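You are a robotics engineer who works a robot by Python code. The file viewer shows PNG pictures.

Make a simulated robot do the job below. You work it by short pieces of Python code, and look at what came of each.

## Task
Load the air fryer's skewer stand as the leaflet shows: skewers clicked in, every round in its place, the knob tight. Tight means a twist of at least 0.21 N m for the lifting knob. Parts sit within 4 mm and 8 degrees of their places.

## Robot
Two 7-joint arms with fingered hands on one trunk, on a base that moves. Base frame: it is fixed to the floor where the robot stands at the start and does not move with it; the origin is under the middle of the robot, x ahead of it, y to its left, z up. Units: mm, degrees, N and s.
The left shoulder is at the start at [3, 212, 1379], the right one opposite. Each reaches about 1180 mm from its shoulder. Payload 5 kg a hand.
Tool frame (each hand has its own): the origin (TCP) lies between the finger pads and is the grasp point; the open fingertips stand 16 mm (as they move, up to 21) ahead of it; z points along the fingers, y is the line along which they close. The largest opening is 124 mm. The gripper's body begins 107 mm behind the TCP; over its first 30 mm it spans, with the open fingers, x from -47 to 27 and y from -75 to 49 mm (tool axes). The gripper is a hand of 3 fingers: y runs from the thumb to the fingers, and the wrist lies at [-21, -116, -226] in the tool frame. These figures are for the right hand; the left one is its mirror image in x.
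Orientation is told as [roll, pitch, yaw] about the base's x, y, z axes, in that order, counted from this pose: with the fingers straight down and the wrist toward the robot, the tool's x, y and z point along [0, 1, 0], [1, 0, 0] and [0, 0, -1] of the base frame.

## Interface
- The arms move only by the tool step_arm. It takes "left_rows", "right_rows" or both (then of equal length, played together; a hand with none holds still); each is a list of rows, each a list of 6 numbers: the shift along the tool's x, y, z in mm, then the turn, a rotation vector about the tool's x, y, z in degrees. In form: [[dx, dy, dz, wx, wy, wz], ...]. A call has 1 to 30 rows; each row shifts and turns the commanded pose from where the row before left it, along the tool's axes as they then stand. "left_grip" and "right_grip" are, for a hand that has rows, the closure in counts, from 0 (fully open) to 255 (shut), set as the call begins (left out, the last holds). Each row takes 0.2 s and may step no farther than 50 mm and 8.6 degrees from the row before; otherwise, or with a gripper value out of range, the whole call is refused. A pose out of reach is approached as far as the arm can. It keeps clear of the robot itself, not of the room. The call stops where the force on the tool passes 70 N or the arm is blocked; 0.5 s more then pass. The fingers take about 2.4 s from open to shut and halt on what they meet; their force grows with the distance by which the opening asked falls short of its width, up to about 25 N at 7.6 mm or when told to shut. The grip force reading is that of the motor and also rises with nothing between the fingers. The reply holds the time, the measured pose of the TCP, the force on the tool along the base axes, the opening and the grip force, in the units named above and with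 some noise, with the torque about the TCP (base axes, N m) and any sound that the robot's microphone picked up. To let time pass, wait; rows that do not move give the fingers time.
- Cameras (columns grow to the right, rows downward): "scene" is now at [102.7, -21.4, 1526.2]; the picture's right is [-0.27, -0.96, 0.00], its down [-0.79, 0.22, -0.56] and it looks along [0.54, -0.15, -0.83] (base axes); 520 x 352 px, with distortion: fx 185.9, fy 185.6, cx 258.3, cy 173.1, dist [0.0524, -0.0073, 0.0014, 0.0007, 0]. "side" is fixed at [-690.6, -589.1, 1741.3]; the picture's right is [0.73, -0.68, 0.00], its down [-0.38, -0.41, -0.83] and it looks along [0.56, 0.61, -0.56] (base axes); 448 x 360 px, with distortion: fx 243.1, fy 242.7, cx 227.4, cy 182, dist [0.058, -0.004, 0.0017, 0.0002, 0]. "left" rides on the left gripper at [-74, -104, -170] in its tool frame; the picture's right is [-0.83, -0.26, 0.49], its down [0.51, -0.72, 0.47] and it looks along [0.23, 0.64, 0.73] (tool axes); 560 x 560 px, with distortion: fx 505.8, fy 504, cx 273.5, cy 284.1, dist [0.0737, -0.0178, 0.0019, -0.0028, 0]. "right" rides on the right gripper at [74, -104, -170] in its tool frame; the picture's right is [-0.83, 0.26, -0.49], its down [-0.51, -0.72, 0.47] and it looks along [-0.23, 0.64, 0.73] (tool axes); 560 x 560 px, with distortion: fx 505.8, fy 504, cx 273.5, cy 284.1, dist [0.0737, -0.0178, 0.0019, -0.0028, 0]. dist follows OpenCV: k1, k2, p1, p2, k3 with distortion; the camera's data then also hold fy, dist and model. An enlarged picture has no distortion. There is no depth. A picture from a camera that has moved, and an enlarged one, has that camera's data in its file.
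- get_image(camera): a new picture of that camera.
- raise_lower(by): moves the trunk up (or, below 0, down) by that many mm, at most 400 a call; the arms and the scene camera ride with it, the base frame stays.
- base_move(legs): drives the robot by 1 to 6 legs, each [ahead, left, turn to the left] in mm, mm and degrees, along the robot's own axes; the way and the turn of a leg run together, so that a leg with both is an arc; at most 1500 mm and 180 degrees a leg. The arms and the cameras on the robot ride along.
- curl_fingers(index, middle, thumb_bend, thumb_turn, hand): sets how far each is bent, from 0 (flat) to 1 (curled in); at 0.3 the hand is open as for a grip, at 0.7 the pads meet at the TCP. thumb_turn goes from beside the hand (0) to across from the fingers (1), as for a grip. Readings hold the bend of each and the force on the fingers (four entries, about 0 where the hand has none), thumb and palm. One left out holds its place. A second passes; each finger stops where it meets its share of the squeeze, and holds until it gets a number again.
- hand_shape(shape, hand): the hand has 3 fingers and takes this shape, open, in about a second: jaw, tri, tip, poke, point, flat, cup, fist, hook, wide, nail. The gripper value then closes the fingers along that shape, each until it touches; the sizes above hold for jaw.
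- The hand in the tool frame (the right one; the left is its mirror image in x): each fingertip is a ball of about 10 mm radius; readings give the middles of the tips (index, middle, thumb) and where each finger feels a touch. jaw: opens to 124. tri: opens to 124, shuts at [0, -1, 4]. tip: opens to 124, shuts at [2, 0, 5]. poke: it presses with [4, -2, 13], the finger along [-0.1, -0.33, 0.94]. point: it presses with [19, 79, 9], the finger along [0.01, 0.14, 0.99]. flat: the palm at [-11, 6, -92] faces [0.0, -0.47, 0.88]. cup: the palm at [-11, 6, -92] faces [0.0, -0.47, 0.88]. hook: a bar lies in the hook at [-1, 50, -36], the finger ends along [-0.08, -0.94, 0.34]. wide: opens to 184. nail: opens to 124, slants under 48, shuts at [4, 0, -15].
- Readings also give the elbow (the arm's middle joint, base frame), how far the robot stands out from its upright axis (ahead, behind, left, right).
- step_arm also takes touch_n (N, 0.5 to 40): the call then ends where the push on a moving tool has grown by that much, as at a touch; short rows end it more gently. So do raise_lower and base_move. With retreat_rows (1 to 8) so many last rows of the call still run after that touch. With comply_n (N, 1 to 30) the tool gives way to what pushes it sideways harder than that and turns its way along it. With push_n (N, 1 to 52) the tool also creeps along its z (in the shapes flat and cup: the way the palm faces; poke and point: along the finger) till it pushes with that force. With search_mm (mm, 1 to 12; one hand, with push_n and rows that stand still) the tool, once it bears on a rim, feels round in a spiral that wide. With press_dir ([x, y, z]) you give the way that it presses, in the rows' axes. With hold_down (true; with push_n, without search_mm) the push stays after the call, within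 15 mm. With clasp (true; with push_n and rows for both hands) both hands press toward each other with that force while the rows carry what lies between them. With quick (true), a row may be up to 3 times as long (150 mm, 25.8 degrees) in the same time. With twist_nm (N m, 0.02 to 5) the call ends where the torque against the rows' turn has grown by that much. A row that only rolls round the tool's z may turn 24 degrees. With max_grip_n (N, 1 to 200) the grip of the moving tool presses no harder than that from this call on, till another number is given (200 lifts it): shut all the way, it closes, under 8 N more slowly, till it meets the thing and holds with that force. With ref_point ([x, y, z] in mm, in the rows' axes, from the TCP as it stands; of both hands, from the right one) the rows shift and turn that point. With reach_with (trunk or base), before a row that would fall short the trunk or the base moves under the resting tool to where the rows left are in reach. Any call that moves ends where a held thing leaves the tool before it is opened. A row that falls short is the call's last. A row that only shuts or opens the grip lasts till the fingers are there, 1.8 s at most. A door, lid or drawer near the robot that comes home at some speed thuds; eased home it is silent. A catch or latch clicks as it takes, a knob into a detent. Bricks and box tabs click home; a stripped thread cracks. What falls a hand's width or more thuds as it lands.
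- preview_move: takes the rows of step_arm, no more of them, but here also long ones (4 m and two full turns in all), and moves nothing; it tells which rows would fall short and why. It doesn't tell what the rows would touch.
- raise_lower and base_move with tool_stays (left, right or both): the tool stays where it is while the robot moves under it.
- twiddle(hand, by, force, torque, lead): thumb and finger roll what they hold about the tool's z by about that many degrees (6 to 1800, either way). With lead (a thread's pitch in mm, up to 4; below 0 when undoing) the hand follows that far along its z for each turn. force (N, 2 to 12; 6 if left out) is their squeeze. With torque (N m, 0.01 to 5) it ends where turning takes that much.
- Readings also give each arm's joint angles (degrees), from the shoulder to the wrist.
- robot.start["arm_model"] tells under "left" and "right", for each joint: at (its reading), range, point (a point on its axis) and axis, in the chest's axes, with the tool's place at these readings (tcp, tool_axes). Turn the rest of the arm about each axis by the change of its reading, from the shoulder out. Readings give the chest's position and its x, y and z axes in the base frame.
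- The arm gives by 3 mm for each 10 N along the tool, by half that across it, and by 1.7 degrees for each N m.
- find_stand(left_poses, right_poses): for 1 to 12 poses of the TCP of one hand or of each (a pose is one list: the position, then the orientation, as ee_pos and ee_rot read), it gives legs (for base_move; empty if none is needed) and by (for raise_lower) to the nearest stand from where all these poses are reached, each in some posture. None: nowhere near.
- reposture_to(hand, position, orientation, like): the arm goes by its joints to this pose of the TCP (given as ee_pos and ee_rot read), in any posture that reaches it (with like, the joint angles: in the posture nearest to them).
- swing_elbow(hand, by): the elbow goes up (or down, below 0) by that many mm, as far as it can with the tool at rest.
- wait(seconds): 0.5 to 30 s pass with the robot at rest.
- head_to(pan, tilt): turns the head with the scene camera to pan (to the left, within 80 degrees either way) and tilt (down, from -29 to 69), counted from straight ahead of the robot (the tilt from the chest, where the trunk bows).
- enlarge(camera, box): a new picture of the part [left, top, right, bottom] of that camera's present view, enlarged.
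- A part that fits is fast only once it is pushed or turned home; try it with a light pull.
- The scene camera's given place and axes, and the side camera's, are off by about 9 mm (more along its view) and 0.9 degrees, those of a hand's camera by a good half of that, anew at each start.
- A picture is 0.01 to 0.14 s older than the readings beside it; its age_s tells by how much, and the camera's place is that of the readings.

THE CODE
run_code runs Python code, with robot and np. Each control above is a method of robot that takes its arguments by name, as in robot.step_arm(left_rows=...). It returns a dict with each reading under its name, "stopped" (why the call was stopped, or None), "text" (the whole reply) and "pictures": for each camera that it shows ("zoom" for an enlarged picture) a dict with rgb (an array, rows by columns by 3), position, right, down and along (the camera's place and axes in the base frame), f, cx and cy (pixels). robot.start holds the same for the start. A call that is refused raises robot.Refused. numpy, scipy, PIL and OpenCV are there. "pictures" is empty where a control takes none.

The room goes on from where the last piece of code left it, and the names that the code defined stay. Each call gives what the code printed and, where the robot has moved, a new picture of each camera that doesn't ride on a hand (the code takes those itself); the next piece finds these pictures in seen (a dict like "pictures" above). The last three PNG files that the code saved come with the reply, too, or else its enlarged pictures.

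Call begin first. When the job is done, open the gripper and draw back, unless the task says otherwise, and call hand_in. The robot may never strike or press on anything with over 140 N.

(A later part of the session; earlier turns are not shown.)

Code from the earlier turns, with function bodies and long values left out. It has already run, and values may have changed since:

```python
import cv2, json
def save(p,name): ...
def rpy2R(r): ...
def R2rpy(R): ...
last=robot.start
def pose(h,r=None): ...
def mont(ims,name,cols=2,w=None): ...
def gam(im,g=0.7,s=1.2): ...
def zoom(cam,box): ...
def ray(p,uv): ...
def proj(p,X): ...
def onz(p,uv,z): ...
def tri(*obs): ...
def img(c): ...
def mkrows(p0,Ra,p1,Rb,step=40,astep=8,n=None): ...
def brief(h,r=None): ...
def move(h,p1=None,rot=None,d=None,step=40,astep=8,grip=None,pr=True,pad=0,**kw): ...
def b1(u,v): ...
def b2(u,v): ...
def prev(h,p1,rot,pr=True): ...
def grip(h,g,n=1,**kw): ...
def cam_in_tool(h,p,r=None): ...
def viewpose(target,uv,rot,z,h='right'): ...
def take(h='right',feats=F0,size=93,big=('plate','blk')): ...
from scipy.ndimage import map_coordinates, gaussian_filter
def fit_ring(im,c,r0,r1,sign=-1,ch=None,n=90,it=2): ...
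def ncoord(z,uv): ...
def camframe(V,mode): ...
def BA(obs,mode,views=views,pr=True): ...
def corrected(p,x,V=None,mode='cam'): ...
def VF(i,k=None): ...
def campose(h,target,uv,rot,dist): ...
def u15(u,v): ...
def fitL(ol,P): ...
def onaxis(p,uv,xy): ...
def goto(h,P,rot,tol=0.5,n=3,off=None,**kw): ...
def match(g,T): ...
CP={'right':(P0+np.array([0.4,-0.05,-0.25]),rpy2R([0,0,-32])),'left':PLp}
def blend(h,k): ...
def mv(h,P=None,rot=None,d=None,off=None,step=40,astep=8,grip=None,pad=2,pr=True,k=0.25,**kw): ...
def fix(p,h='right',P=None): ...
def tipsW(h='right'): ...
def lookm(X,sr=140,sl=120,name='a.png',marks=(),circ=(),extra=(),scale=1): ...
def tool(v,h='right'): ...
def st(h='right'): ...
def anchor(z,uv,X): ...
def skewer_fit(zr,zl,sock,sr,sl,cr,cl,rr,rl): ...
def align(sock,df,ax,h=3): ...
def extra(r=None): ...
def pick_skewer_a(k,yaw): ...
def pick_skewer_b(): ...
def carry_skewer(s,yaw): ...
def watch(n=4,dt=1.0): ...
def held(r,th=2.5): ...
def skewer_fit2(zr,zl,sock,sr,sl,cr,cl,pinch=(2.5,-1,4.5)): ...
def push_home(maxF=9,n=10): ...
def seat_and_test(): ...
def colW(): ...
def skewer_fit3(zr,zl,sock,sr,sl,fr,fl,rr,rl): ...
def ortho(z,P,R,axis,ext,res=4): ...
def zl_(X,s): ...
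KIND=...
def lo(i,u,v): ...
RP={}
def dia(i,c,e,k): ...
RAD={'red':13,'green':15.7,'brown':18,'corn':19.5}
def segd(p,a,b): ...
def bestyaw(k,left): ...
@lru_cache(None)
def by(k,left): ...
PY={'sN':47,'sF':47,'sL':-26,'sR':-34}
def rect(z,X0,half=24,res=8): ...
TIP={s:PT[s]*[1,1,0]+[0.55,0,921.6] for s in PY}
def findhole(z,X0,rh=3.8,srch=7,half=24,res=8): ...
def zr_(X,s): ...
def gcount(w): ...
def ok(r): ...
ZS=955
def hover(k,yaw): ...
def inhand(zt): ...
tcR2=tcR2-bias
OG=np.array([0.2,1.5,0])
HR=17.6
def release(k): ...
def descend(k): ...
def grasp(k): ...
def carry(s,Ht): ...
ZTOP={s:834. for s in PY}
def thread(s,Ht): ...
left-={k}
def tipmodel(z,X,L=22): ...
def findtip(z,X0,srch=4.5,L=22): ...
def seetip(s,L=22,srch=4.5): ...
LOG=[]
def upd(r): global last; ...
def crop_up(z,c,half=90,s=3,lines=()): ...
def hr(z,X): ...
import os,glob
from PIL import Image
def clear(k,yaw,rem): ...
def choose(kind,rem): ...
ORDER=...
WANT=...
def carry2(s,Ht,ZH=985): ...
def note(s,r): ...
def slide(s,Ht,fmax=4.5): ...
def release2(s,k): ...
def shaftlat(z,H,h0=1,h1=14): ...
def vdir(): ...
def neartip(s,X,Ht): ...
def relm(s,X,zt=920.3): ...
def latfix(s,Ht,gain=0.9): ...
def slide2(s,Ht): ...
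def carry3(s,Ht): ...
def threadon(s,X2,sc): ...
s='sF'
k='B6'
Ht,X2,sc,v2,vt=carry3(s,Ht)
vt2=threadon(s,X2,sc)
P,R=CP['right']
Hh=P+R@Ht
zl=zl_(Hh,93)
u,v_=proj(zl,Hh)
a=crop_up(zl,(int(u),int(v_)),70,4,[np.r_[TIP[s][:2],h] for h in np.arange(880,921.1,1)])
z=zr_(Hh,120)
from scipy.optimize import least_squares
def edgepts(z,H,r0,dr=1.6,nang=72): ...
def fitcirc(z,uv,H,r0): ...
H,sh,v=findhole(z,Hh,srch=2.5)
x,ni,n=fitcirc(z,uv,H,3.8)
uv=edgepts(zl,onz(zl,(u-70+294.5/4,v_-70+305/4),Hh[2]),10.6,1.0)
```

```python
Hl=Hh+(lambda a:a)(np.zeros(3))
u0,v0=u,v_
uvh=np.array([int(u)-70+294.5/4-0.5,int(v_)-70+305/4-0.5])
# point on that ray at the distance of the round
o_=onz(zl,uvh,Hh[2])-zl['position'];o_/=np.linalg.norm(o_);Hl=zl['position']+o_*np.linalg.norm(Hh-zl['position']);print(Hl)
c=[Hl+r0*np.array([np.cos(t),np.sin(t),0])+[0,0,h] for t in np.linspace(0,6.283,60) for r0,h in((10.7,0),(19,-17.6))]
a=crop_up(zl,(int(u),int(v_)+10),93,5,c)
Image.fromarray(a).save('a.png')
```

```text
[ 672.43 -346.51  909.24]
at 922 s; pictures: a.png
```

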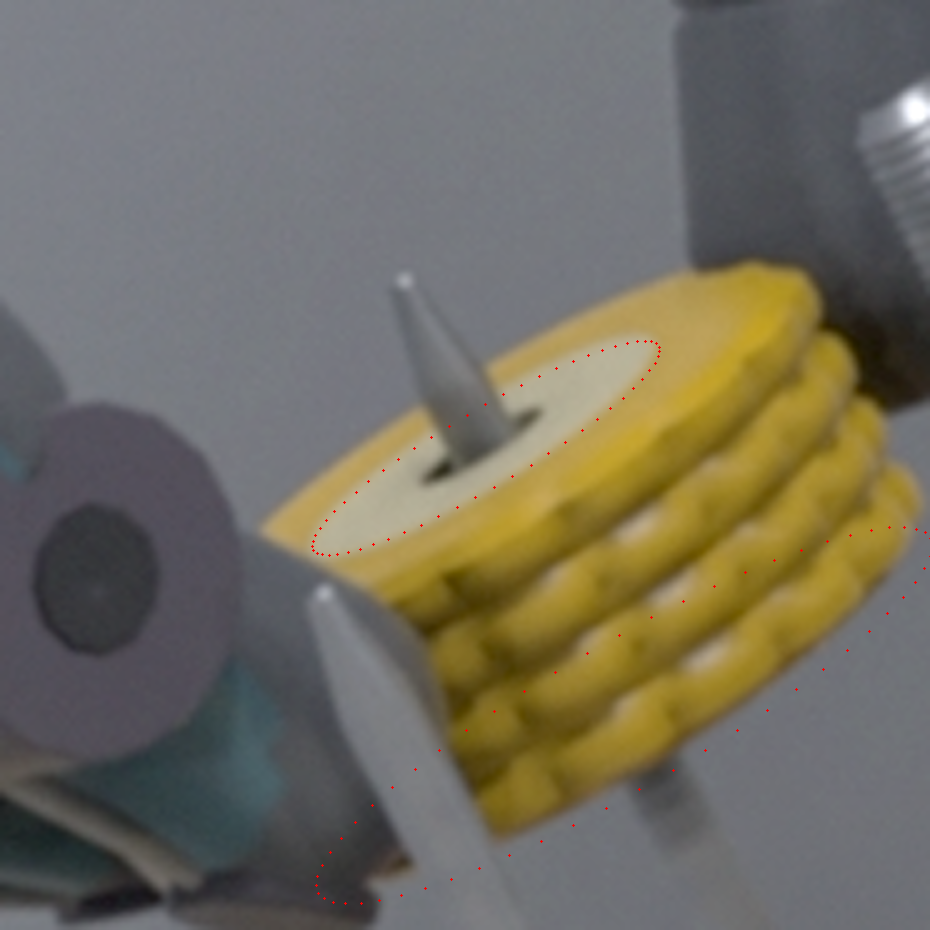

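```python
ZTOP['sF']=850.3
z=slide2(s,Ht)
zl=zl_(np.r_[TIP[s][:2],860],93)
release2(s,k)
mont([gam(z['rgb']),gam(zl['rgb'])],'a.png')
```

```text
z 892.0 lat -0.3 scores 4.8 4.4 read-CP [ 0.35 -0.13 -0.4 ]
slid [672.5, -346.1, 871.4] [0.13, -0.14, -0.33] [4.0, 3.7, 0.0, 0.0, 6.6, 0.0] None
seated at 867.9 expected 867.9 [0.37, -0.13, 2.4] [4.9, 4.4, 0.0, 0.0, 7.8, 0.0] clicked True
  z 866.9 lat -0.0 scores 4.8 4.5 read-CP [-0.6  0.3  1.2]
open 44.8 [0.0, 0.0, 0.1, 0.0, 0.1, 0.0] [0.15, -0.18, 0.66] None
clicked {'sN': True, 'sF': True, 'sL': True, 'sR': True}
at 936 s; pictures: scene, side, a.png
```

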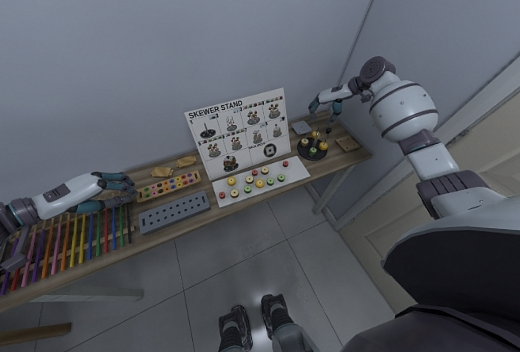

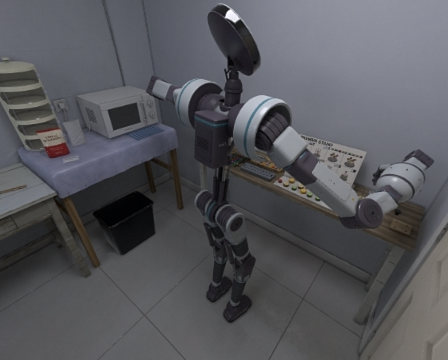

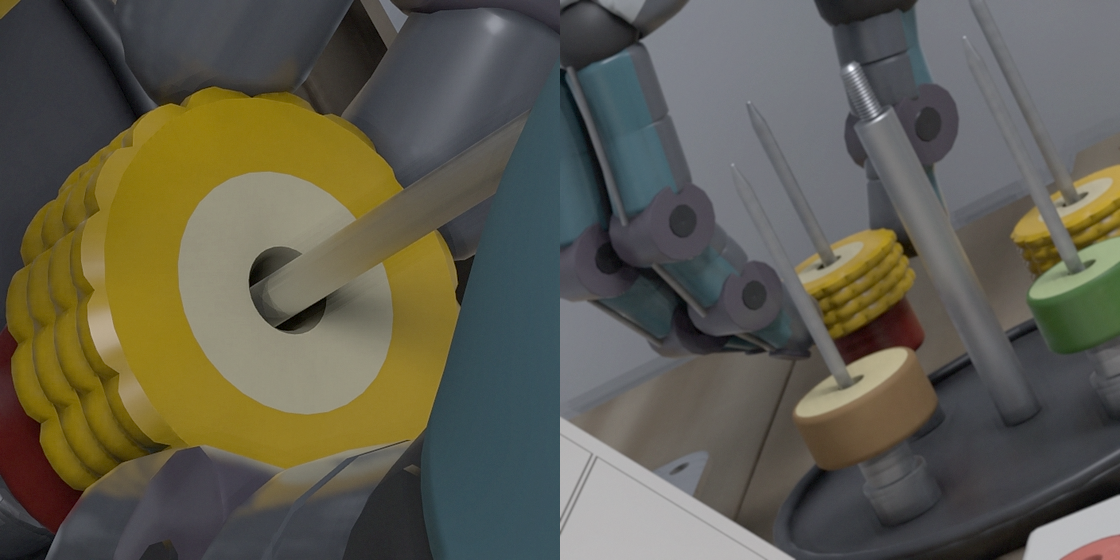

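```python
def doround(s,k,yaw):
    global Ht
    assert KIND[k]==WANT[s][len(DONE[s])] and len(DONE[s])==min(len(d) for d in DONE.values())
    P=CP['right'][0]
    if P[0]>575: ok(mv('right',[570,-280,ZS+3],[0,0,0.5*(R2rpy(CP['right'][1])[2]+yaw)],step=30,astep=7,pad=0,pr=False))
    v=hover(k,yaw)
    assert clear(k,yaw,left)>3
    descend(k);Ht,v1,z=grasp(k)
    Ht,X2,sc,v2,vt=carry3(s,Ht)
    mont([v,v2,cv2.resize(vt,(384,384))],'a.png')
    vt2=threadon(s,X2,sc)
    z=slide2(s,Ht)
    release2(s,k);DONE[s].append(KIND[k])
    zl=zl_(np.array([633,-323,870.]),110)
    mont([cv2.resize(im,(450,450)) for im in (v,vt2,gam(z['rgb']),gam(zl['rgb']))],'a.png')
DONE={'sN':['green'],'sR':['corn'],'sL':['brown'],'sF':['red','corn']}
ZTOP['sN']=850.8
doround('sN','B5',-16)
```

```text
B5 brown hole [560.79 -47.59 829.  ] shift [ 1.88 -1.25  0.  ] score 4.7 w 42.8
down [557.2, -47.7, 828.9] [-0.23, 0.07, 0.23] [0.1, 0.0, 0.0, 0.0, 0.0, 0.0] None None
board contact at 827.9 [0.2, 0.0, 0.0, 0.0, 1.3, 0.1] [None, None, [4.5, -36.5, 15.9]]
grip 26.4 [3.7, 3.5, 0.0, 0.1, 6.6, 0.0] [[7.0, 14.3, 5.0], [-7.5, 15.8, 5.0], [-0.4, -17.1, 2.8]] None
in hand [-0.82 -1.06 -0.2 ] score 4.8 ff [4.7, 4.4, 0.0, 0.1, 8.3, 0.1] touch [[6.4, 14.9, 4.8], [-8.5, 16.0, 4.9], [0.2, -16.9, 3.0]]
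near tip [ 594.15 -298.79  921.  ] vs [ 0.65 -0.14  0.  ] score 4.4 reading-CP [-1.68 -0.55 -0.54]
in hand [-0.41 -0.99 -0.2 ] score 5.9 ff [4.1, 4.9, 0.0, 0.1, 7.7, 0.1] touch [[8.1, 15.7, 5.1], [-7.6, 15.6, 4.4], [0.5, -17.4, 2.9]]
threaded [-0.13, -0.24, -0.24] [4.4, 4.5, 0.1, 0.0, 7.6, 0.0] None
rel tip-hole [0.22 0.55] along 0.32 lat -0.5 tip [ 594.24 -297.74  920.3 ] scores 3.9 5.4 reading-CP [-0.12 -0.31  0.7 ]
  z 892.0 lat 0.65 scores 4.6 4.4 read-CP [-0.08 -0.39  0.2 ]
  >> heard: pop
slid [596.4, -297.6, 871.8] [-0.34, 0.14, -0.04] [4.0, 5.3, 0.0, 0.1, 7.9, 0.0] None
  >> heard: snap
seated at 868.3 expected 868.4 [0.08, 0.0, 2.17] [4.5, 4.7, 0.1, 0.1, 7.8, 0.0] clicked True
  z 867.4 lat -0.4 scores 4.8 4.2 read-CP [-0.58  0.89  0.9 ]
open 42.5 [0.2, 0.0, 0.0, 0.1, 0.0, 0.0] [-0.01, 0.21, 0.74] None
clicked {'sN': True, 'sF': True, 'sL': True, 'sR': True}
at 981 s; pictures: scene, side, a.png
```

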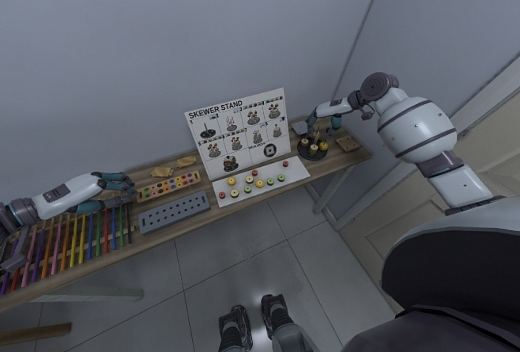

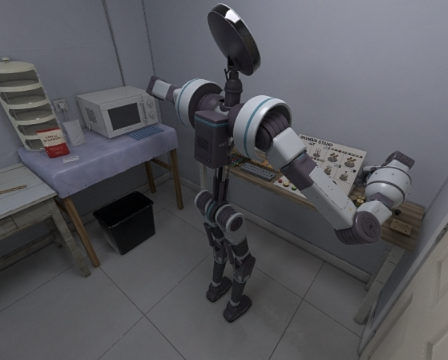

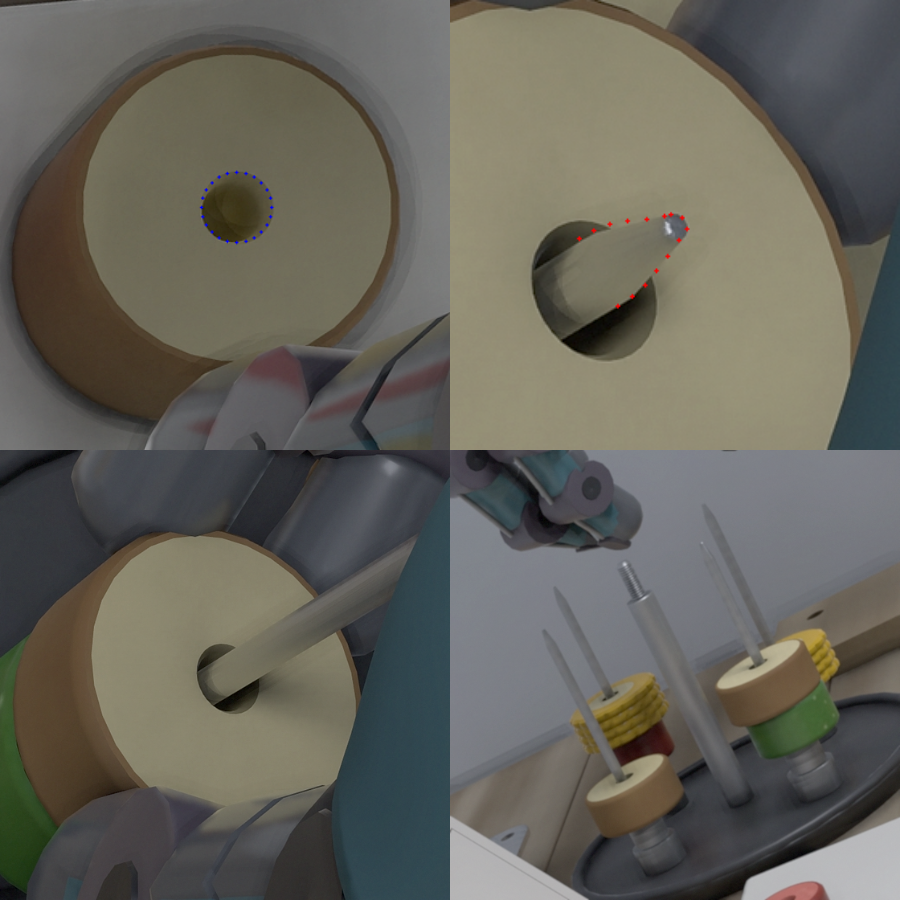

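```python
doround('sL','B7',-10)
os.replace('a.png','b.png')
doround('sR','F6',-10)
```

```text
B7 red hole [ 569.82 -152.66  829.  ] shift [ 1.62 -0.75  0.  ] score 3.7 w 33.7
down [567.6, -152.1, 829.6] [-0.07, 0.25, -0.13] [0.0, 0.0, 0.0, 0.0, 0.1, 0.0] None None
board contact at 828.0 [0.1, 0.1, 0.0, 0.0, 0.1, 0.1] None
  >> stopped in row 2 (right hand): the held thing left the tool; the commanded pose is now the measured one
grip 17.1 [4.4, 2.7, 0.0, 0.0, 7.0, 0.1] [[6.9, 11.2, 5.3], [-7.2, 10.0, 4.0], [0.4, -11.2, 3.4]] None
  [track reset] right [ 2.7 -0.2  5.2] [-0.3  -0.56  0.1 ]
in hand [ 0.24  1.35 -0.19] score 4.5 ff [4.4, 3.4, 0.0, 0.1, 6.9, 0.0] touch [[6.5, 10.9, 3.8], [-7.5, 9.6, 3.9], [-0.5, -10.4, 2.7]]
near tip [ 656.53 -284.05  921.  ] vs [-0.07 -0.15  0.  ] score 4.9 reading-CP [ 0.71 -0.75 -1.81]
in hand [ 0.38  1.34 -0.19] score 5.5 ff [4.4, 3.5, 0.1, 0.0, 6.9, 0.1] touch [[6.2, 11.4, 4.3], [-6.4, 10.5, 4.3], [-0.9, -10.0, 3.2]]
threaded [0.05, 0.05, -0.13] [5.1, 3.1, 0.0, 0.0, 6.7, 0.1] None
rel tip-hole [ 0.73 -1.07] along 1.29 lat -0.15 tip [ 657.1  -284.92  920.3 ] scores 4.4 4.6 reading-CP [-0.65  1.08 -0.21]
  z 892.0 lat -0.45 scores 4.4 5.0 read-CP [ 0.73 -0.74 -0.71]
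slid [656.7, -284.1, 871.3] [0.11, -0.23, -0.13] [6.0, 4.2, 0.0, 0.0, 6.6, 0.0] None
seated at 868.3 expected 868.6 [-0.18, 0.53, 1.66] [5.3, 2.9, 0.0, 0.0, 7.1, 0.0] clicked True
  z 867.6 lat 0.3 scores 4.4 4.9 read-CP [-0.13 -0.63  0.38]
open 32.6 [0.1, 0.0, 0.0, 0.0, 0.0, 0.0] [0.29, 0.2, 0.3] None
clicked {'sN': True, 'sF': True, 'sL': True, 'sR': True}
F6 green hole [ 501.04 -106.09  829.  ] shift [ 1.12 -0.75  0.  ] score 4.4 w 39.0
down [500.8, -105.4, 832.3] [-0.36, -0.02, 0.1] [0.1, 0.1, 0.1, 0.1, 0.0, 0.1] None None
board contact at 826.2 [2.9, 0.0, 0.0, 0.0, 0.1, 0.0] [[16.4, 29.8, 15.7], None, None]
grip 23.0 [3.0, 4.5, 0.1, 0.0, 6.8, 0.0] [[7.7, 12.3, 4.6], [-8.3, 14.0, 4.4], [-1.3, -13.5, 2.5]] None
in hand [-0.45  0.33 -0.2 ] score 4.6 ff [2.8, 4.2, 0.0, 0.0, 6.9, 0.0] touch [[6.9, 13.4, 4.7], [-8.1, 13.7, 4.9], [-0.7, -14.3, 3.5]]
near tip [ 607.67 -361.49  921.  ] vs [-0.33  0.51  0.  ] score 2.9 reading-CP [-0.4  -0.16  0.36]
in hand [-0.1   0.97 -0.2 ] score 5.5 ff [3.1, 4.1, 0.0, 0.1, 7.3, 0.0] touch [[7.8, 13.8, 5.5], [-7.4, 15.4, 5.5], [0.5, -12.4, 3.6]]
threaded [-0.2, -0.03, -0.02] [3.0, 4.9, 0.0, 0.1, 7.3, 0.0] None
rel tip-hole [0.96 0.45] along -0.1 lat -1.05 tip [ 608.67 -361.49  920.3 ] scores 4.1 4.5 reading-CP [-0.88 -0.18 -0.2 ]
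  z 892.0 lat -0.55 scores 4.4 4.9 read-CP [-0.88  1.48  0.6 ]
slid [609.7, -360.5, 873.0] [0.17, 0.18, -0.23] [2.7, 5.1, 0.0, 0.0, 7.4, 0.1] None
seated at 867.8 expected 869.0 [-0.03, 0.13, 1.95] [3.1, 5.6, 0.0, 0.0, 7.8, 0.0] clicked True
  z 867.0 lat 1.05 scores 4.1 4.7 read-CP [ 0.45 -0.29 -0.37]
open 36.9 [0.0, 0.0, 0.0, 0.1, 0.0, 0.1] [0.04, -0.01, 0.72] None
clicked {'sN': True, 'sF': True, 'sL': True, 'sR': True}
at 1075 s; pictures: scene, side, b.png, a.png
```

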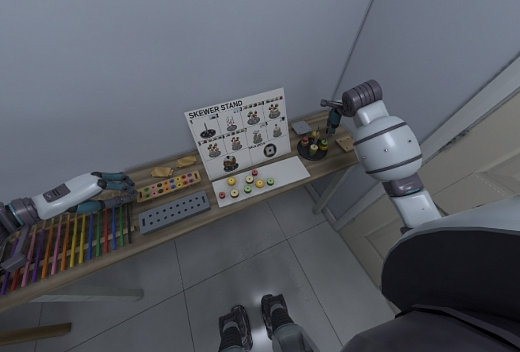

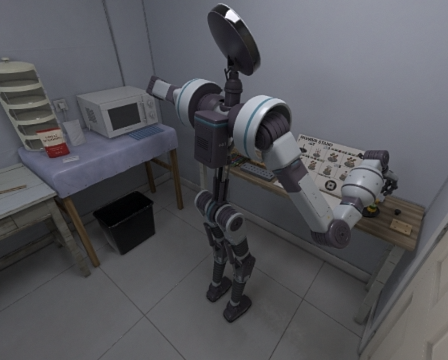

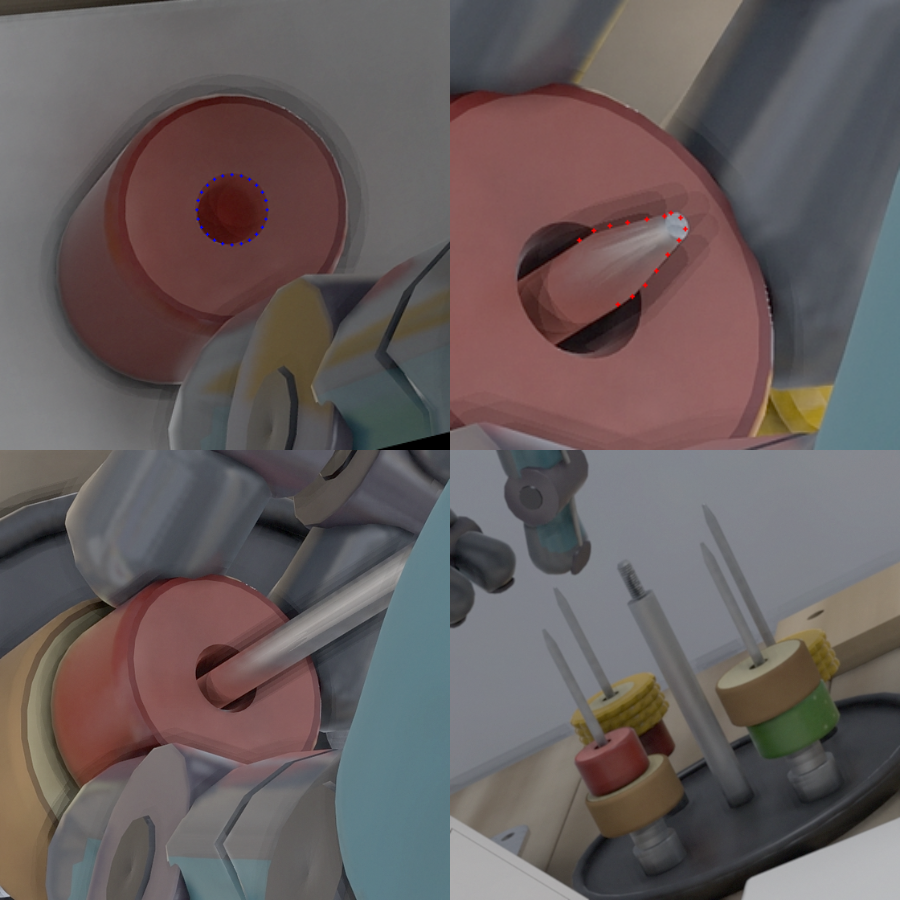

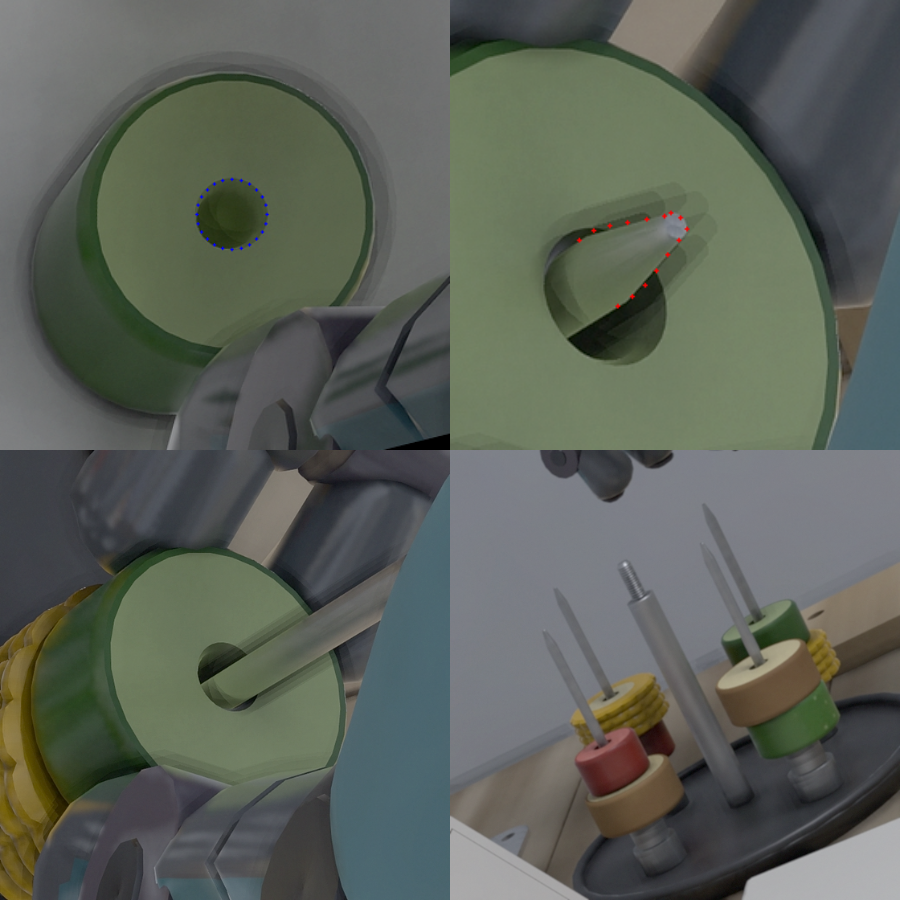

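```python
for i,r in enumerate(LOG):
    if r['stopped'] and 'left the' in str(r['stopped']):
        for q in LOG[i-3:i+4]:print(q['t'],q['right_ee_pos'],q['right_grip_width'],q['right_finger forces'],q.get('right_mean force'),q.get('right_touch'),q['stopped'],q['chest position'],q['text'].split('\n')[0][:150])
print(sorted(left))
rem=set(left)
for s_,l in ORDER[6:]:
    c=choose(WANT[s_][l],rem);print(s_,l,WANT[s_][l],c);rem.discard(c[0])
```

```text
989.5 [567.6, -152.1, 829.6] 33.7 [0.0, 0.0, 0.0, 0.0, 0.1, 0.0] [-0.07, 0.25, -0.13] None None [-18.4, 147.7, 1382.5] t: 989.5
990.4 [568.5, -152.6, 828.0] 33.7 [0.1, 0.0, 0.1, 0.1, 0.0, 0.0] [-0.09, -0.17, 0.2] None None [-18.4, 147.7, 1382.5] t: 990.4
991.7 [567.4, -152.6, 828.9] 36.5 [0.1, 0.1, 0.0, 0.0, 0.1, 0.1] [-0.04, 0.17, 1.64] None None [-18.3, 147.6, 1382.5] t: 991.7
992.5 [567.3, -152.5, 829.3] 32.4 [0.1, 0.1, 0.0, 0.1, 0.0, 0.0] None None stopped in row 2 (right hand): the held thing left the tool; the commanded pose is now the measured one [-18.4, 147.7, 1382.5] t: 992.5
995.0 [573.0, -151.8, 840.4] 17.1 [4.4, 2.7, 0.0, 0.0, 7.0, 0.1] [-0.03, -0.07, 0.16] [[6.9, 11.2, 5.3], [-7.2, 10.0, 4.0], [0.4, -11.2, 3.4]] None [-18.3, 147.7, 1382.5] t: 995.0
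998.0 [570.0, -152.7, 869.5] 16.9 [4.4, 3.4, 0.0, 0.1, 6.9, 0.0] [0.02, 0.07, -0.06] [[6.5, 10.9, 3.8], [-7.5, 9.6, 3.9], [-0.5, -10.4, 2.7]] None [-18.4, 147.6, 1382.5] t: 998.0
999.7 [555.3, -154.0, 953.6] 16.9 [4.4, 3.4, 0.0, 0.0, 7.0, 0.1] None [[7.1, 10.8, 4.1], [-6.6, 10.0, 4.2], [-0.9, -10.2, 2.9]] None [-18.2, 147.7, 1382.5] t: 999.7
['B2', 'B3', 'B4', 'F1', 'F2', 'F3', 'F4', 'F5']
sN 2 corn ('B2', 32, np.float64(8.8))
sF 2 brown ('F2', 5, np.float64(19.9))
sL 2 green ('F5', -10, np.float64(18.8))
sR 2 red ('F1', 5, 20)
sN 3 red ('B4', 32, np.float64(8.3))
sF 3 green ('F3', 44, np.float64(5.8))
sL 3 corn ('F4', -19, np.float64(8.3))
sR 3 brown ('B3', 5, 20)
at 1075 s; pictures: none, as the robot has not moved
```

```python
print(clear('F2',25,left-{'B2'}),clear('F1',25,left-{'B2','F2'}))
doround('sN','B2',32)
os.replace('a.png','b.png')
doround('sF','F2',25)
```

```text
8.614554850265534 20
B2 corn hole [546.83 110.74 829.  ] shift [ 0. -1.  0.] score 4.4 w 46.0
down [545.0, 109.8, 829.7] [0.17, 0.02, 0.04] [0.0, 0.0, 0.0, 0.0, 0.0, 0.1] None None
board contact at 827.0 [0.7, 0.0, 0.0, 0.1, 2.0, 0.0] [[18.6, 34.2, 15.6], None, [5.7, -39.3, 15.5]]
grip 32.4 [2.9, 4.2, 0.0, 0.0, 7.4, 0.0] [[8.4, 18.2, 3.6], [-8.6, 19.1, 4.3], [0.0, -17.1, 2.7]] None
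in hand [ 0.36  0.37 -0.2 ] score 5.1 ff [3.0, 4.3, 0.0, 0.1, 7.4, 0.1] touch [[7.4, 18.6, 3.7], [-8.8, 17.5, 4.3], [-1.2, -17.4, 3.5]]
near tip [ 594.36 -298.43  921.  ] vs [0.87 0.21 0.  ] score 4.3 reading-CP [-0.5  -0.31 -0.18]
in hand [ 0.52  0.37 -0.2 ] score 6.0 ff [3.1, 4.3, 0.0, 0.1, 7.2, 0.1] touch [[8.2, 18.2, 4.1], [-8.8, 17.2, 3.3], [0.0, -17.0, 2.8]]
threaded [-0.13, 0.55, -0.08] [2.8, 5.2, 0.0, 0.1, 8.1, 0.1] None
rel tip-hole [-0.27  0.02] along -0.26 lat -0.07 tip [ 594.48 -298.69  920.3 ] scores 4.3 5.6 reading-CP [-0.67  0.18  1.  ]
slid [593.8, -299.9, 888.9] [-0.18, -0.11, 0.23] [2.7, 5.2, 0.0, 0.1, 8.1, 0.0] None
seated at 885.0 expected 885.9 [-0.21, -0.09, 2.62] [4.5, 5.7, 0.1, 0.1, 7.9, 0.1] clicked True
  z 883.9 lat 0.1 scores 4.8 4.4 read-CP [-0.43  0.08  0.57]
open 45.7 [0.1, 0.1, 0.0, 0.1, 0.0, 0.0] [0.14, 0.1, 0.41] None
clicked {'sN': True, 'sF': True, 'sL': True, 'sR': True}
F2 brown hole [481.89 110.85 829.  ] shift [-2.62 -1.    0.  ] score 4.6 w 43.3
down [480.6, 109.6, 830.8] [0.22, 0.06, -0.03] [0.0, 0.0, 0.0, 0.1, 0.0, 0.0] None None
board contact at 826.1 [2.9, 0.0, 0.1, 0.0, 0.0, 0.0] [[18.0, 30.2, 16.2], None, None]
grip 26.7 [3.6, 3.4, 0.1, 0.0, 7.1, 0.0] [[7.8, 14.9, 5.3], [-11.2, 15.6, 4.9], [-2.2, -16.2, 2.7]] None
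in hand [-0.87  0.97 -0.2 ] score 3.9 ff [3.5, 3.8, 0.0, 0.1, 7.4, 0.1] touch [[8.6, 14.5, 5.2], [-10.9, 16.2, 5.6], [-2.0, -16.7, 4.0]]
near tip [ 672.4  -347.27  921.  ] vs [0.01 0.2  0.  ] score 2.8 reading-CP [ 1.32  0.54 -1.44]
in hand [-1.08  0.67 -0.2 ] score 5.6 ff [3.5, 4.6, 0.0, 0.1, 7.6, 0.0] touch [[7.4, 14.2, 5.3], [-12.2, 16.9, 5.7], [-1.6, -16.0, 3.6]]
threaded [0.4, -0.31, -0.01] [3.5, 4.5, 0.0, 0.0, 7.6, 0.1] None
rel tip-hole [1.29 0.42] along 1.34 lat -0.17 tip [ 674.03 -346.68  920.3 ] scores 3.6 5.1 reading-CP [-0.77 -0.33 -0.9 ]
  >> heard: pop
slid [672.0, -346.5, 887.8] [-0.04, 0.07, -0.28] [3.6, 4.8, 0.0, 0.0, 7.6, 0.1] None
  >> heard: snap
seated at 886.6 expected 885.5 [0.56, -0.09, 2.85] [4.4, 5.0, 0.0, 0.0, 7.4, 0.1] clicked True
  z 885.5 lat 0.05 scores 4.8 4.4 read-CP [-1.26 -1.04 -0.68]
open 41.1 [0.0, 0.1, 0.0, 0.1, 0.1, 0.0] [0.38, -0.06, 0.43] None
clicked {'sN': True, 'sF': True, 'sL': True, 'sR': True}
at 1163 s; pictures: scene, side, b.png, a.png
```

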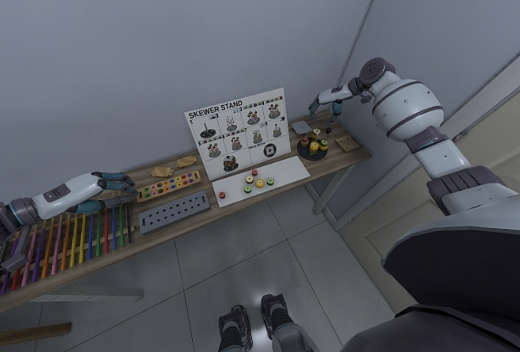

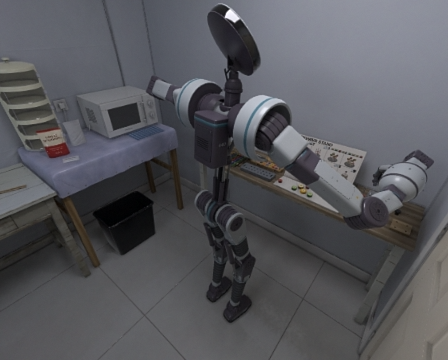

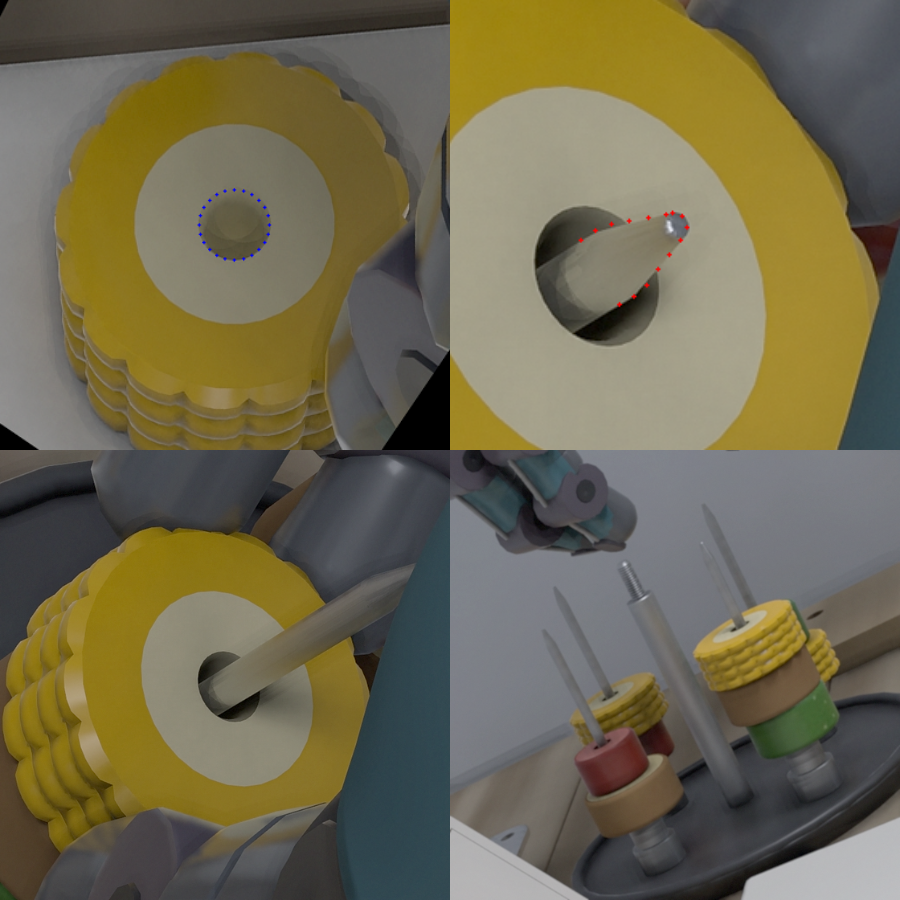

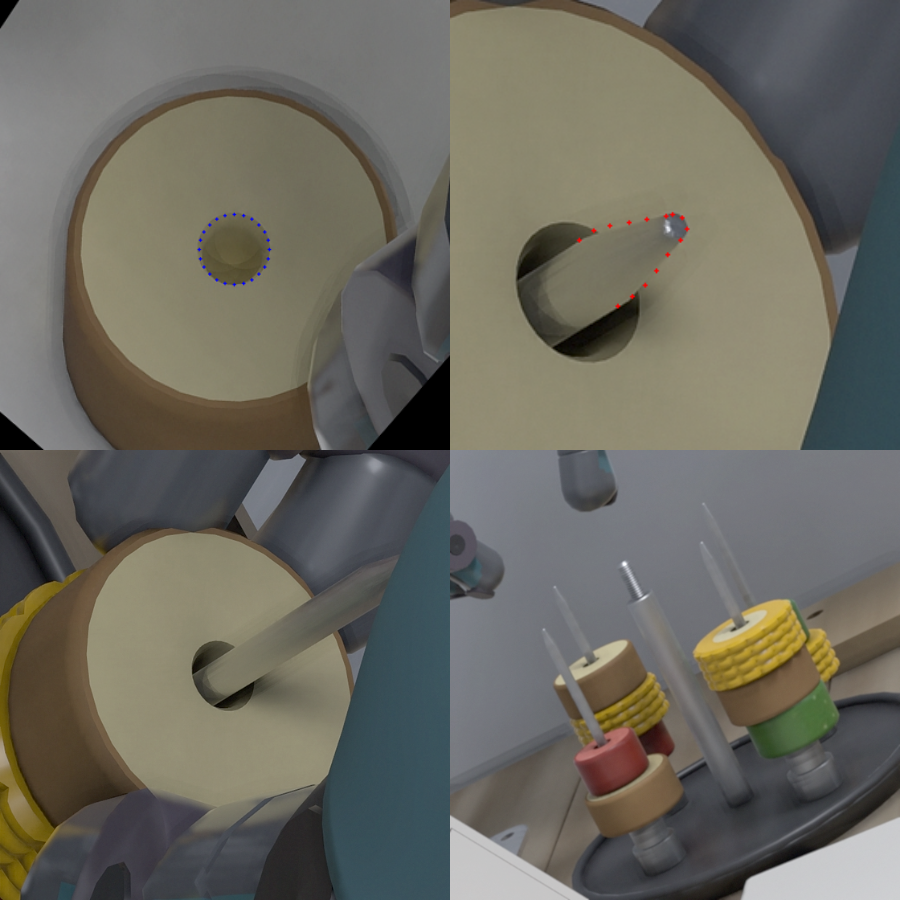

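```python
def threadon(s,X2,sc):
    d=vdir();assert sc>2.4 and np.linalg.norm(X2-TIP[s])<3.2,'tip differs'
    X=0.5*X2+0.5*TIP[s];n=np.cross(d,[0,0,1]);X=X+((X2-X)@n)*n
    held(mv('right',X+[0,0,HR+4],off=Ht,step=6,pr=False,pad=3,k=0),1.2)
    r=note(s,mv('right',np.r_[X[:2],912],off=Ht,step=2,pr=False,pad=3,touch_n=2.5,k=0));print('threaded',r['right_mean force'],r['right_finger forces'],r['stopped']);ok(r)
    T,H,sc,sh,vt,v,z=relm(s,X)
    e=T-H;e[2]=0;dz=last['right_ee_pos'][2]-CP['right'][0][2]
    c=(e@n)*n+0.25*(e@d-0.4+0.5*dz)*d
    if sc>2.5 and sh>2.5 and np.linalg.norm(c)<2.2: ok(note(s,mv('right',d=c+[0,0,-1],pr=False,pad=0,k=0)))
    return vt
doround('sL','F5',-10)
os.replace('a.png','b.png')
doround('sR','F1',25)
```

```text
F5 green hole [496.38 -52.6  829.  ] shift [ 1.25 -0.25  0.  ] score 3.0 w 38.7
Traceback (most recent call last):
  File "code152", line 11, in <module>
    doround('sL','F5',-10)
    ~~~~~~~^^^^^^^^^^^^^^^
  File "code148", line 6, in doround
    v=hover(k,yaw)
  File "code84", line 28, in hover
    assert sc>3
           ^^^^
AssertionError
at 1170 s; pictures: scene, side, 1496_zoom.png
```

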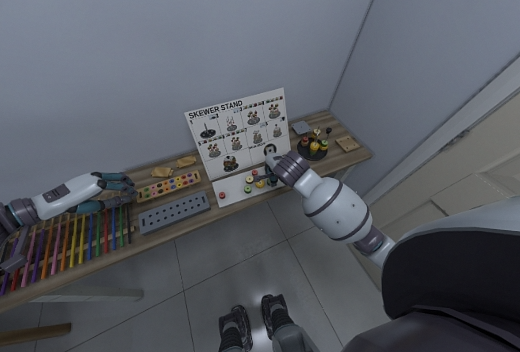

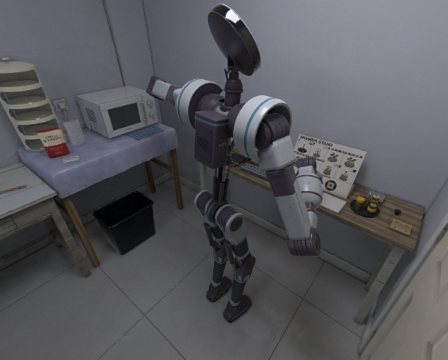

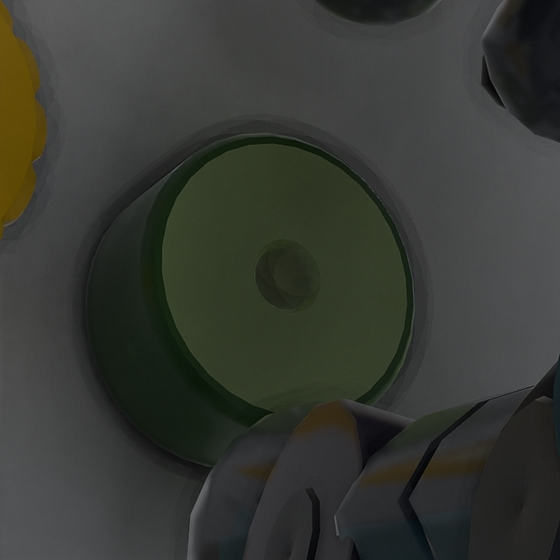

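```python
def hover(k,yaw):
    X=RP[k];P=CP['right'][0];g=gcount(2*RAD[KIND[k]]+7)
    if np.linalg.norm(P[:2]-X[:2])>8:
        if P[2]<ZS-8: ok(mv('right',d=[0,0,ZS-P[2]],step=15,pr=False))
        ok(mv('right',[min(X[0],560),X[1],ZS-10],[0,0,yaw],off=OG,step=35,astep=7,grip=g,pr=False,pad=0))
    ok(mv('right',X+[0,0,30],off=OG,step=20,pr=False,pad=3))
    H,sc,v=findhole(zr_(X,130),X);print(k,KIND[k],'hole',H,'shift',H-X,'score',round(sc,1),'w',last['right_grip_width'])
    assert sc>2.4
    RP[k]=H;return v
doround('sL','F5',-10)
os.replace('a.png','b.png')
doround('sR','F1',25)
```

```text
F5 green hole [496.51 -52.23 829.  ] shift [1.38 0.12 0.  ] score 3.1 w 38.7
down [495.7, -51.4, 829.4] [-0.03, -0.2, 0.15] [0.1, 0.1, 0.0, 0.0, 0.0, 0.1] None None
board contact at 827.9 [1.6, 0.0, 0.0, 0.0, 0.0, 0.0] [[18.4, 30.0, 16.8], None, None]
grip 21.5 [2.7, 1.7, 0.1, 0.1, 4.6, 0.0] [[7.4, 12.1, 5.7], [-7.9, 13.9, 3.9], [-1.1, -13.1, 4.1]] None
in hand [-0.59  0.23 -0.2 ] score 4.4 ff [3.1, 1.9, 0.1, 0.0, 4.6, 0.0] touch [[7.3, 12.6, 4.9], [-9.0, 14.1, 4.1], [-1.1, -14.4, 3.6]]
near tip [ 657.32 -284.1   921.  ] vs [ 0.72 -0.2   0.  ] score 4.9 reading-CP [ 0.84 -0.3  -1.8 ]
in hand [-1.06 -0.18 -0.2 ] score 5.4 ff [3.4, 3.2, 0.0, 0.0, 6.7, 0.1] touch [[8.5, 12.2, 4.1], [-9.5, 14.2, 3.5], [-1.1, -14.0, 3.0]]
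threaded [0.45, 0.16, 0.15] [3.4, 3.2, 0.0, 0.0, 6.7, 0.0] None
rel tip-hole [ 0.76 -1.25] along 1.46 lat -0.09 tip [ 657.96 -285.13  920.3 ] scores 3.8 4.7 reading-CP [-0.13 -0.   -1.1 ]
slid [657.9, -284.6, 887.2] [-0.16, 0.14, 0.15] [3.4, 2.7, 0.0, 0.0, 4.5, 0.0] None
seated at 885.9 expected 886.0 [0.07, -0.07, 2.21] [3.6, 4.9, 0.0, 0.0, 7.3, 0.1] clicked True
  z 885.0 lat 0.15 scores 4.6 5.0 read-CP [-0.37  0.07  0.05]
open 37.2 [0.1, 0.0, 0.1, 0.0, 0.1, 0.0] [0.21, 0.07, 0.89] None
clicked {'sN': True, 'sF': True, 'sL': True, 'sR': True}
F1 red hole [489.84 161.81 829.  ] shift [-0.38 -1.38  0.  ] score 4.0 w 34.1
down [487.7, 161.8, 830.1] [-0.02, -0.07, -0.04] [0.1, 0.0, 0.0, 0.1, 0.0, 0.0] None None
board contact at 827.0 [0.1, 0.0, 0.1, 0.1, 3.4, 0.1] [None, None, [4.4, -31.2, 16.6]]
grip 17.2 [3.7, 3.2, 0.0, 0.1, 7.4, 0.0] [[8.9, 11.7, 5.0], [-10.6, 9.6, 4.6], [-0.2, -11.4, 3.6]] None
in hand [-0.8   1.42 -0.2 ] score 4.4 ff [4.6, 2.8, 0.0, 0.1, 7.6, 0.1] touch [[7.7, 11.4, 5.5], [-9.4, 9.3, 4.1], [0.2, -11.2, 4.1]]
near tip [ 607.64 -361.26  921.  ] vs [-0.36  0.74  0.  ] score 2.9 reading-CP [ 0.97 -0.43  0.9 ]
in hand [-0.62  0.87 -0.2 ] score 5.6 ff [5.0, 2.1, 0.0, 0.0, 6.8, 0.0] touch [[8.4, 9.7, 4.9], [-9.8, 10.4, 3.9], [-0.6, -11.5, 4.1]]
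threaded [-0.04, 0.31, 0.03] [4.2, 3.2, 0.0, 0.0, 7.1, 0.0] None
rel tip-hole [0.15 0.94] along -0.83 lat -0.45 tip [ 607.8  -361.46  920.3 ] scores 4.3 4.9 reading-CP [ 0.1   0.85 -0.4 ]
slid [609.3, -361.0, 890.4] [0.52, 0.22, -0.17] [4.6, 2.6, 0.1, 0.0, 7.0, 0.0] None
seated at 883.8 expected 886.0 [0.43, -0.14, 2.07] [5.1, 3.1, 0.0, 0.0, 7.1, 0.1] clicked True
  z 883.0 lat -0.7 scores 4.4 4.8 read-CP [-1.61  1.66  1.24]
open 32.7 [0.0, 0.0, 0.1, 0.0, 0.0, 0.0] [0.21, -0.01, 0.79] pop
clicked {'sN': True, 'sF': True, 'sL': True, 'sR': False}
at 1256 s; pictures: scene, side, b.png, a.png
```

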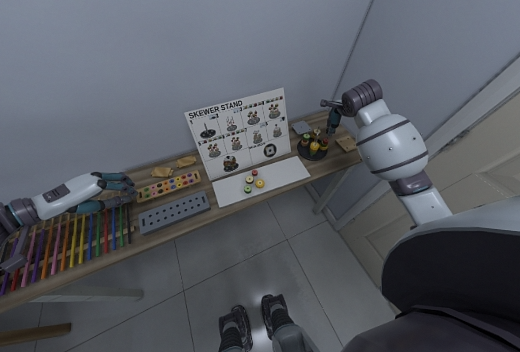

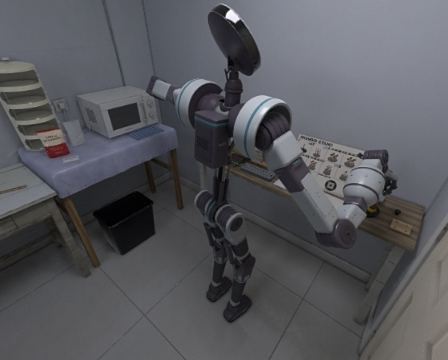

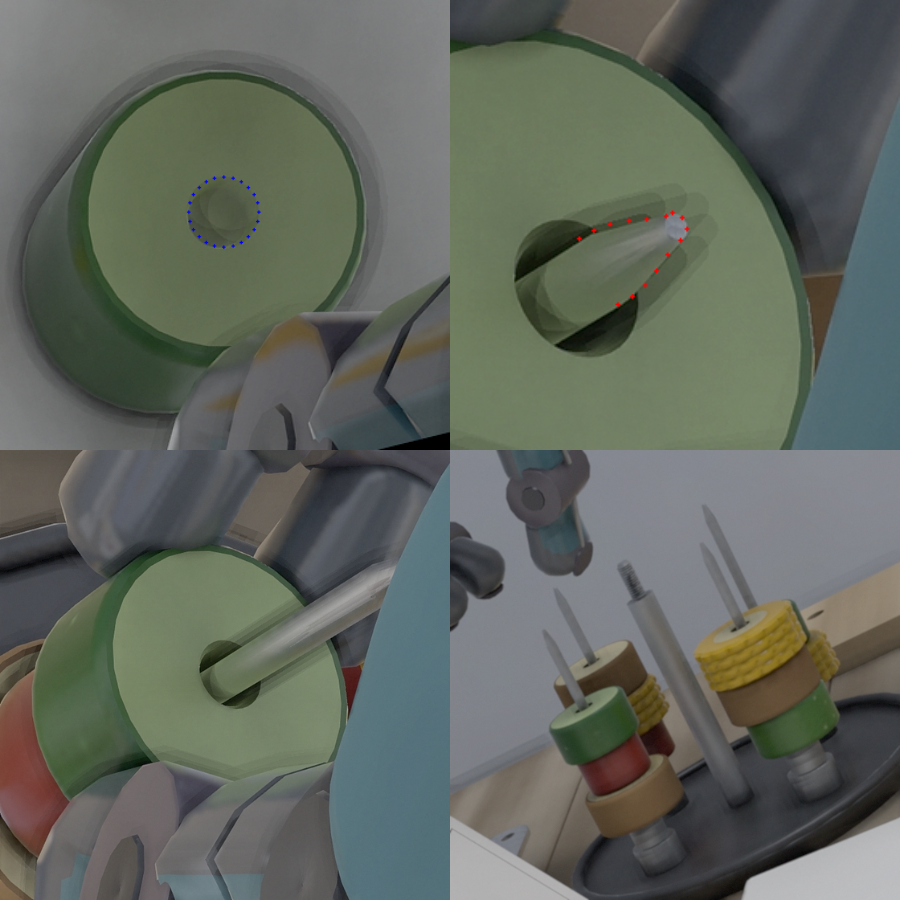

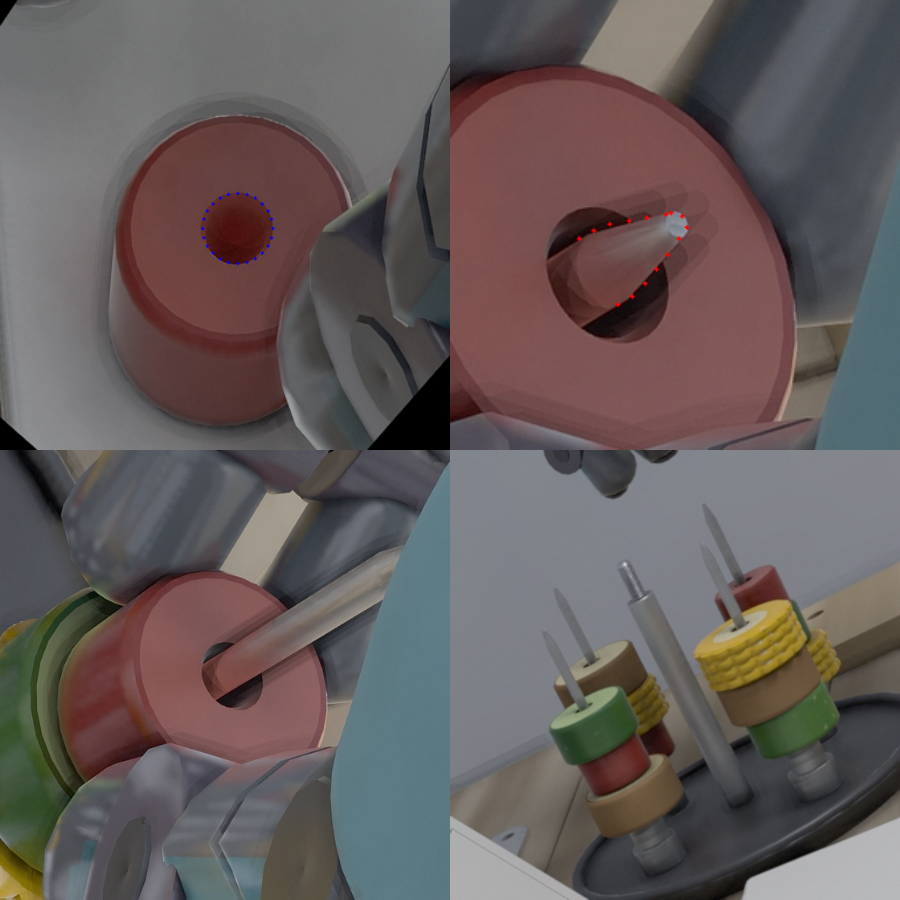

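```python
s='sR'
ok(note(s,mv('right',np.r_[TIP[s][:2],930],off=[0,0.8,0],step=10,pr=False,pad=3)))
X,sc,vt=findtip(zr_(TIP[s],93),TIP[s],L=16,srch=4.5);print(X,X-TIP[s],sc)
ok(note(s,mv('right',np.r_[X[:2],905],off=[0,0.8,0],step=4,pr=False,pad=3,touch_n=2.5,k=0.1)))
Hh=np.r_[X[:2],884.5];z=zr_(Hh,130);H,sh,v=findhole(z,Hh,srch=4);o,n,scs=shaftlat(z,H,-2,8);print(H,H-Hh,sh,o,n,scs)
mont([cv2.resize(vt,(560,560)),gam(z['rgb'])],'a.png')
```

```text
[ 608.26 -362.34  921.  ] [ 0.26 -0.34  0.  ] 2.4955900150040784
[ 607.13 -361.84  884.5 ] [-1.12  0.5   0.  ] 4.019622162963754 -0.7500000000000067 [-0.94 -0.33  0.  ] 4.642669741542113
at 1260 s; pictures: scene, side, a.png
```

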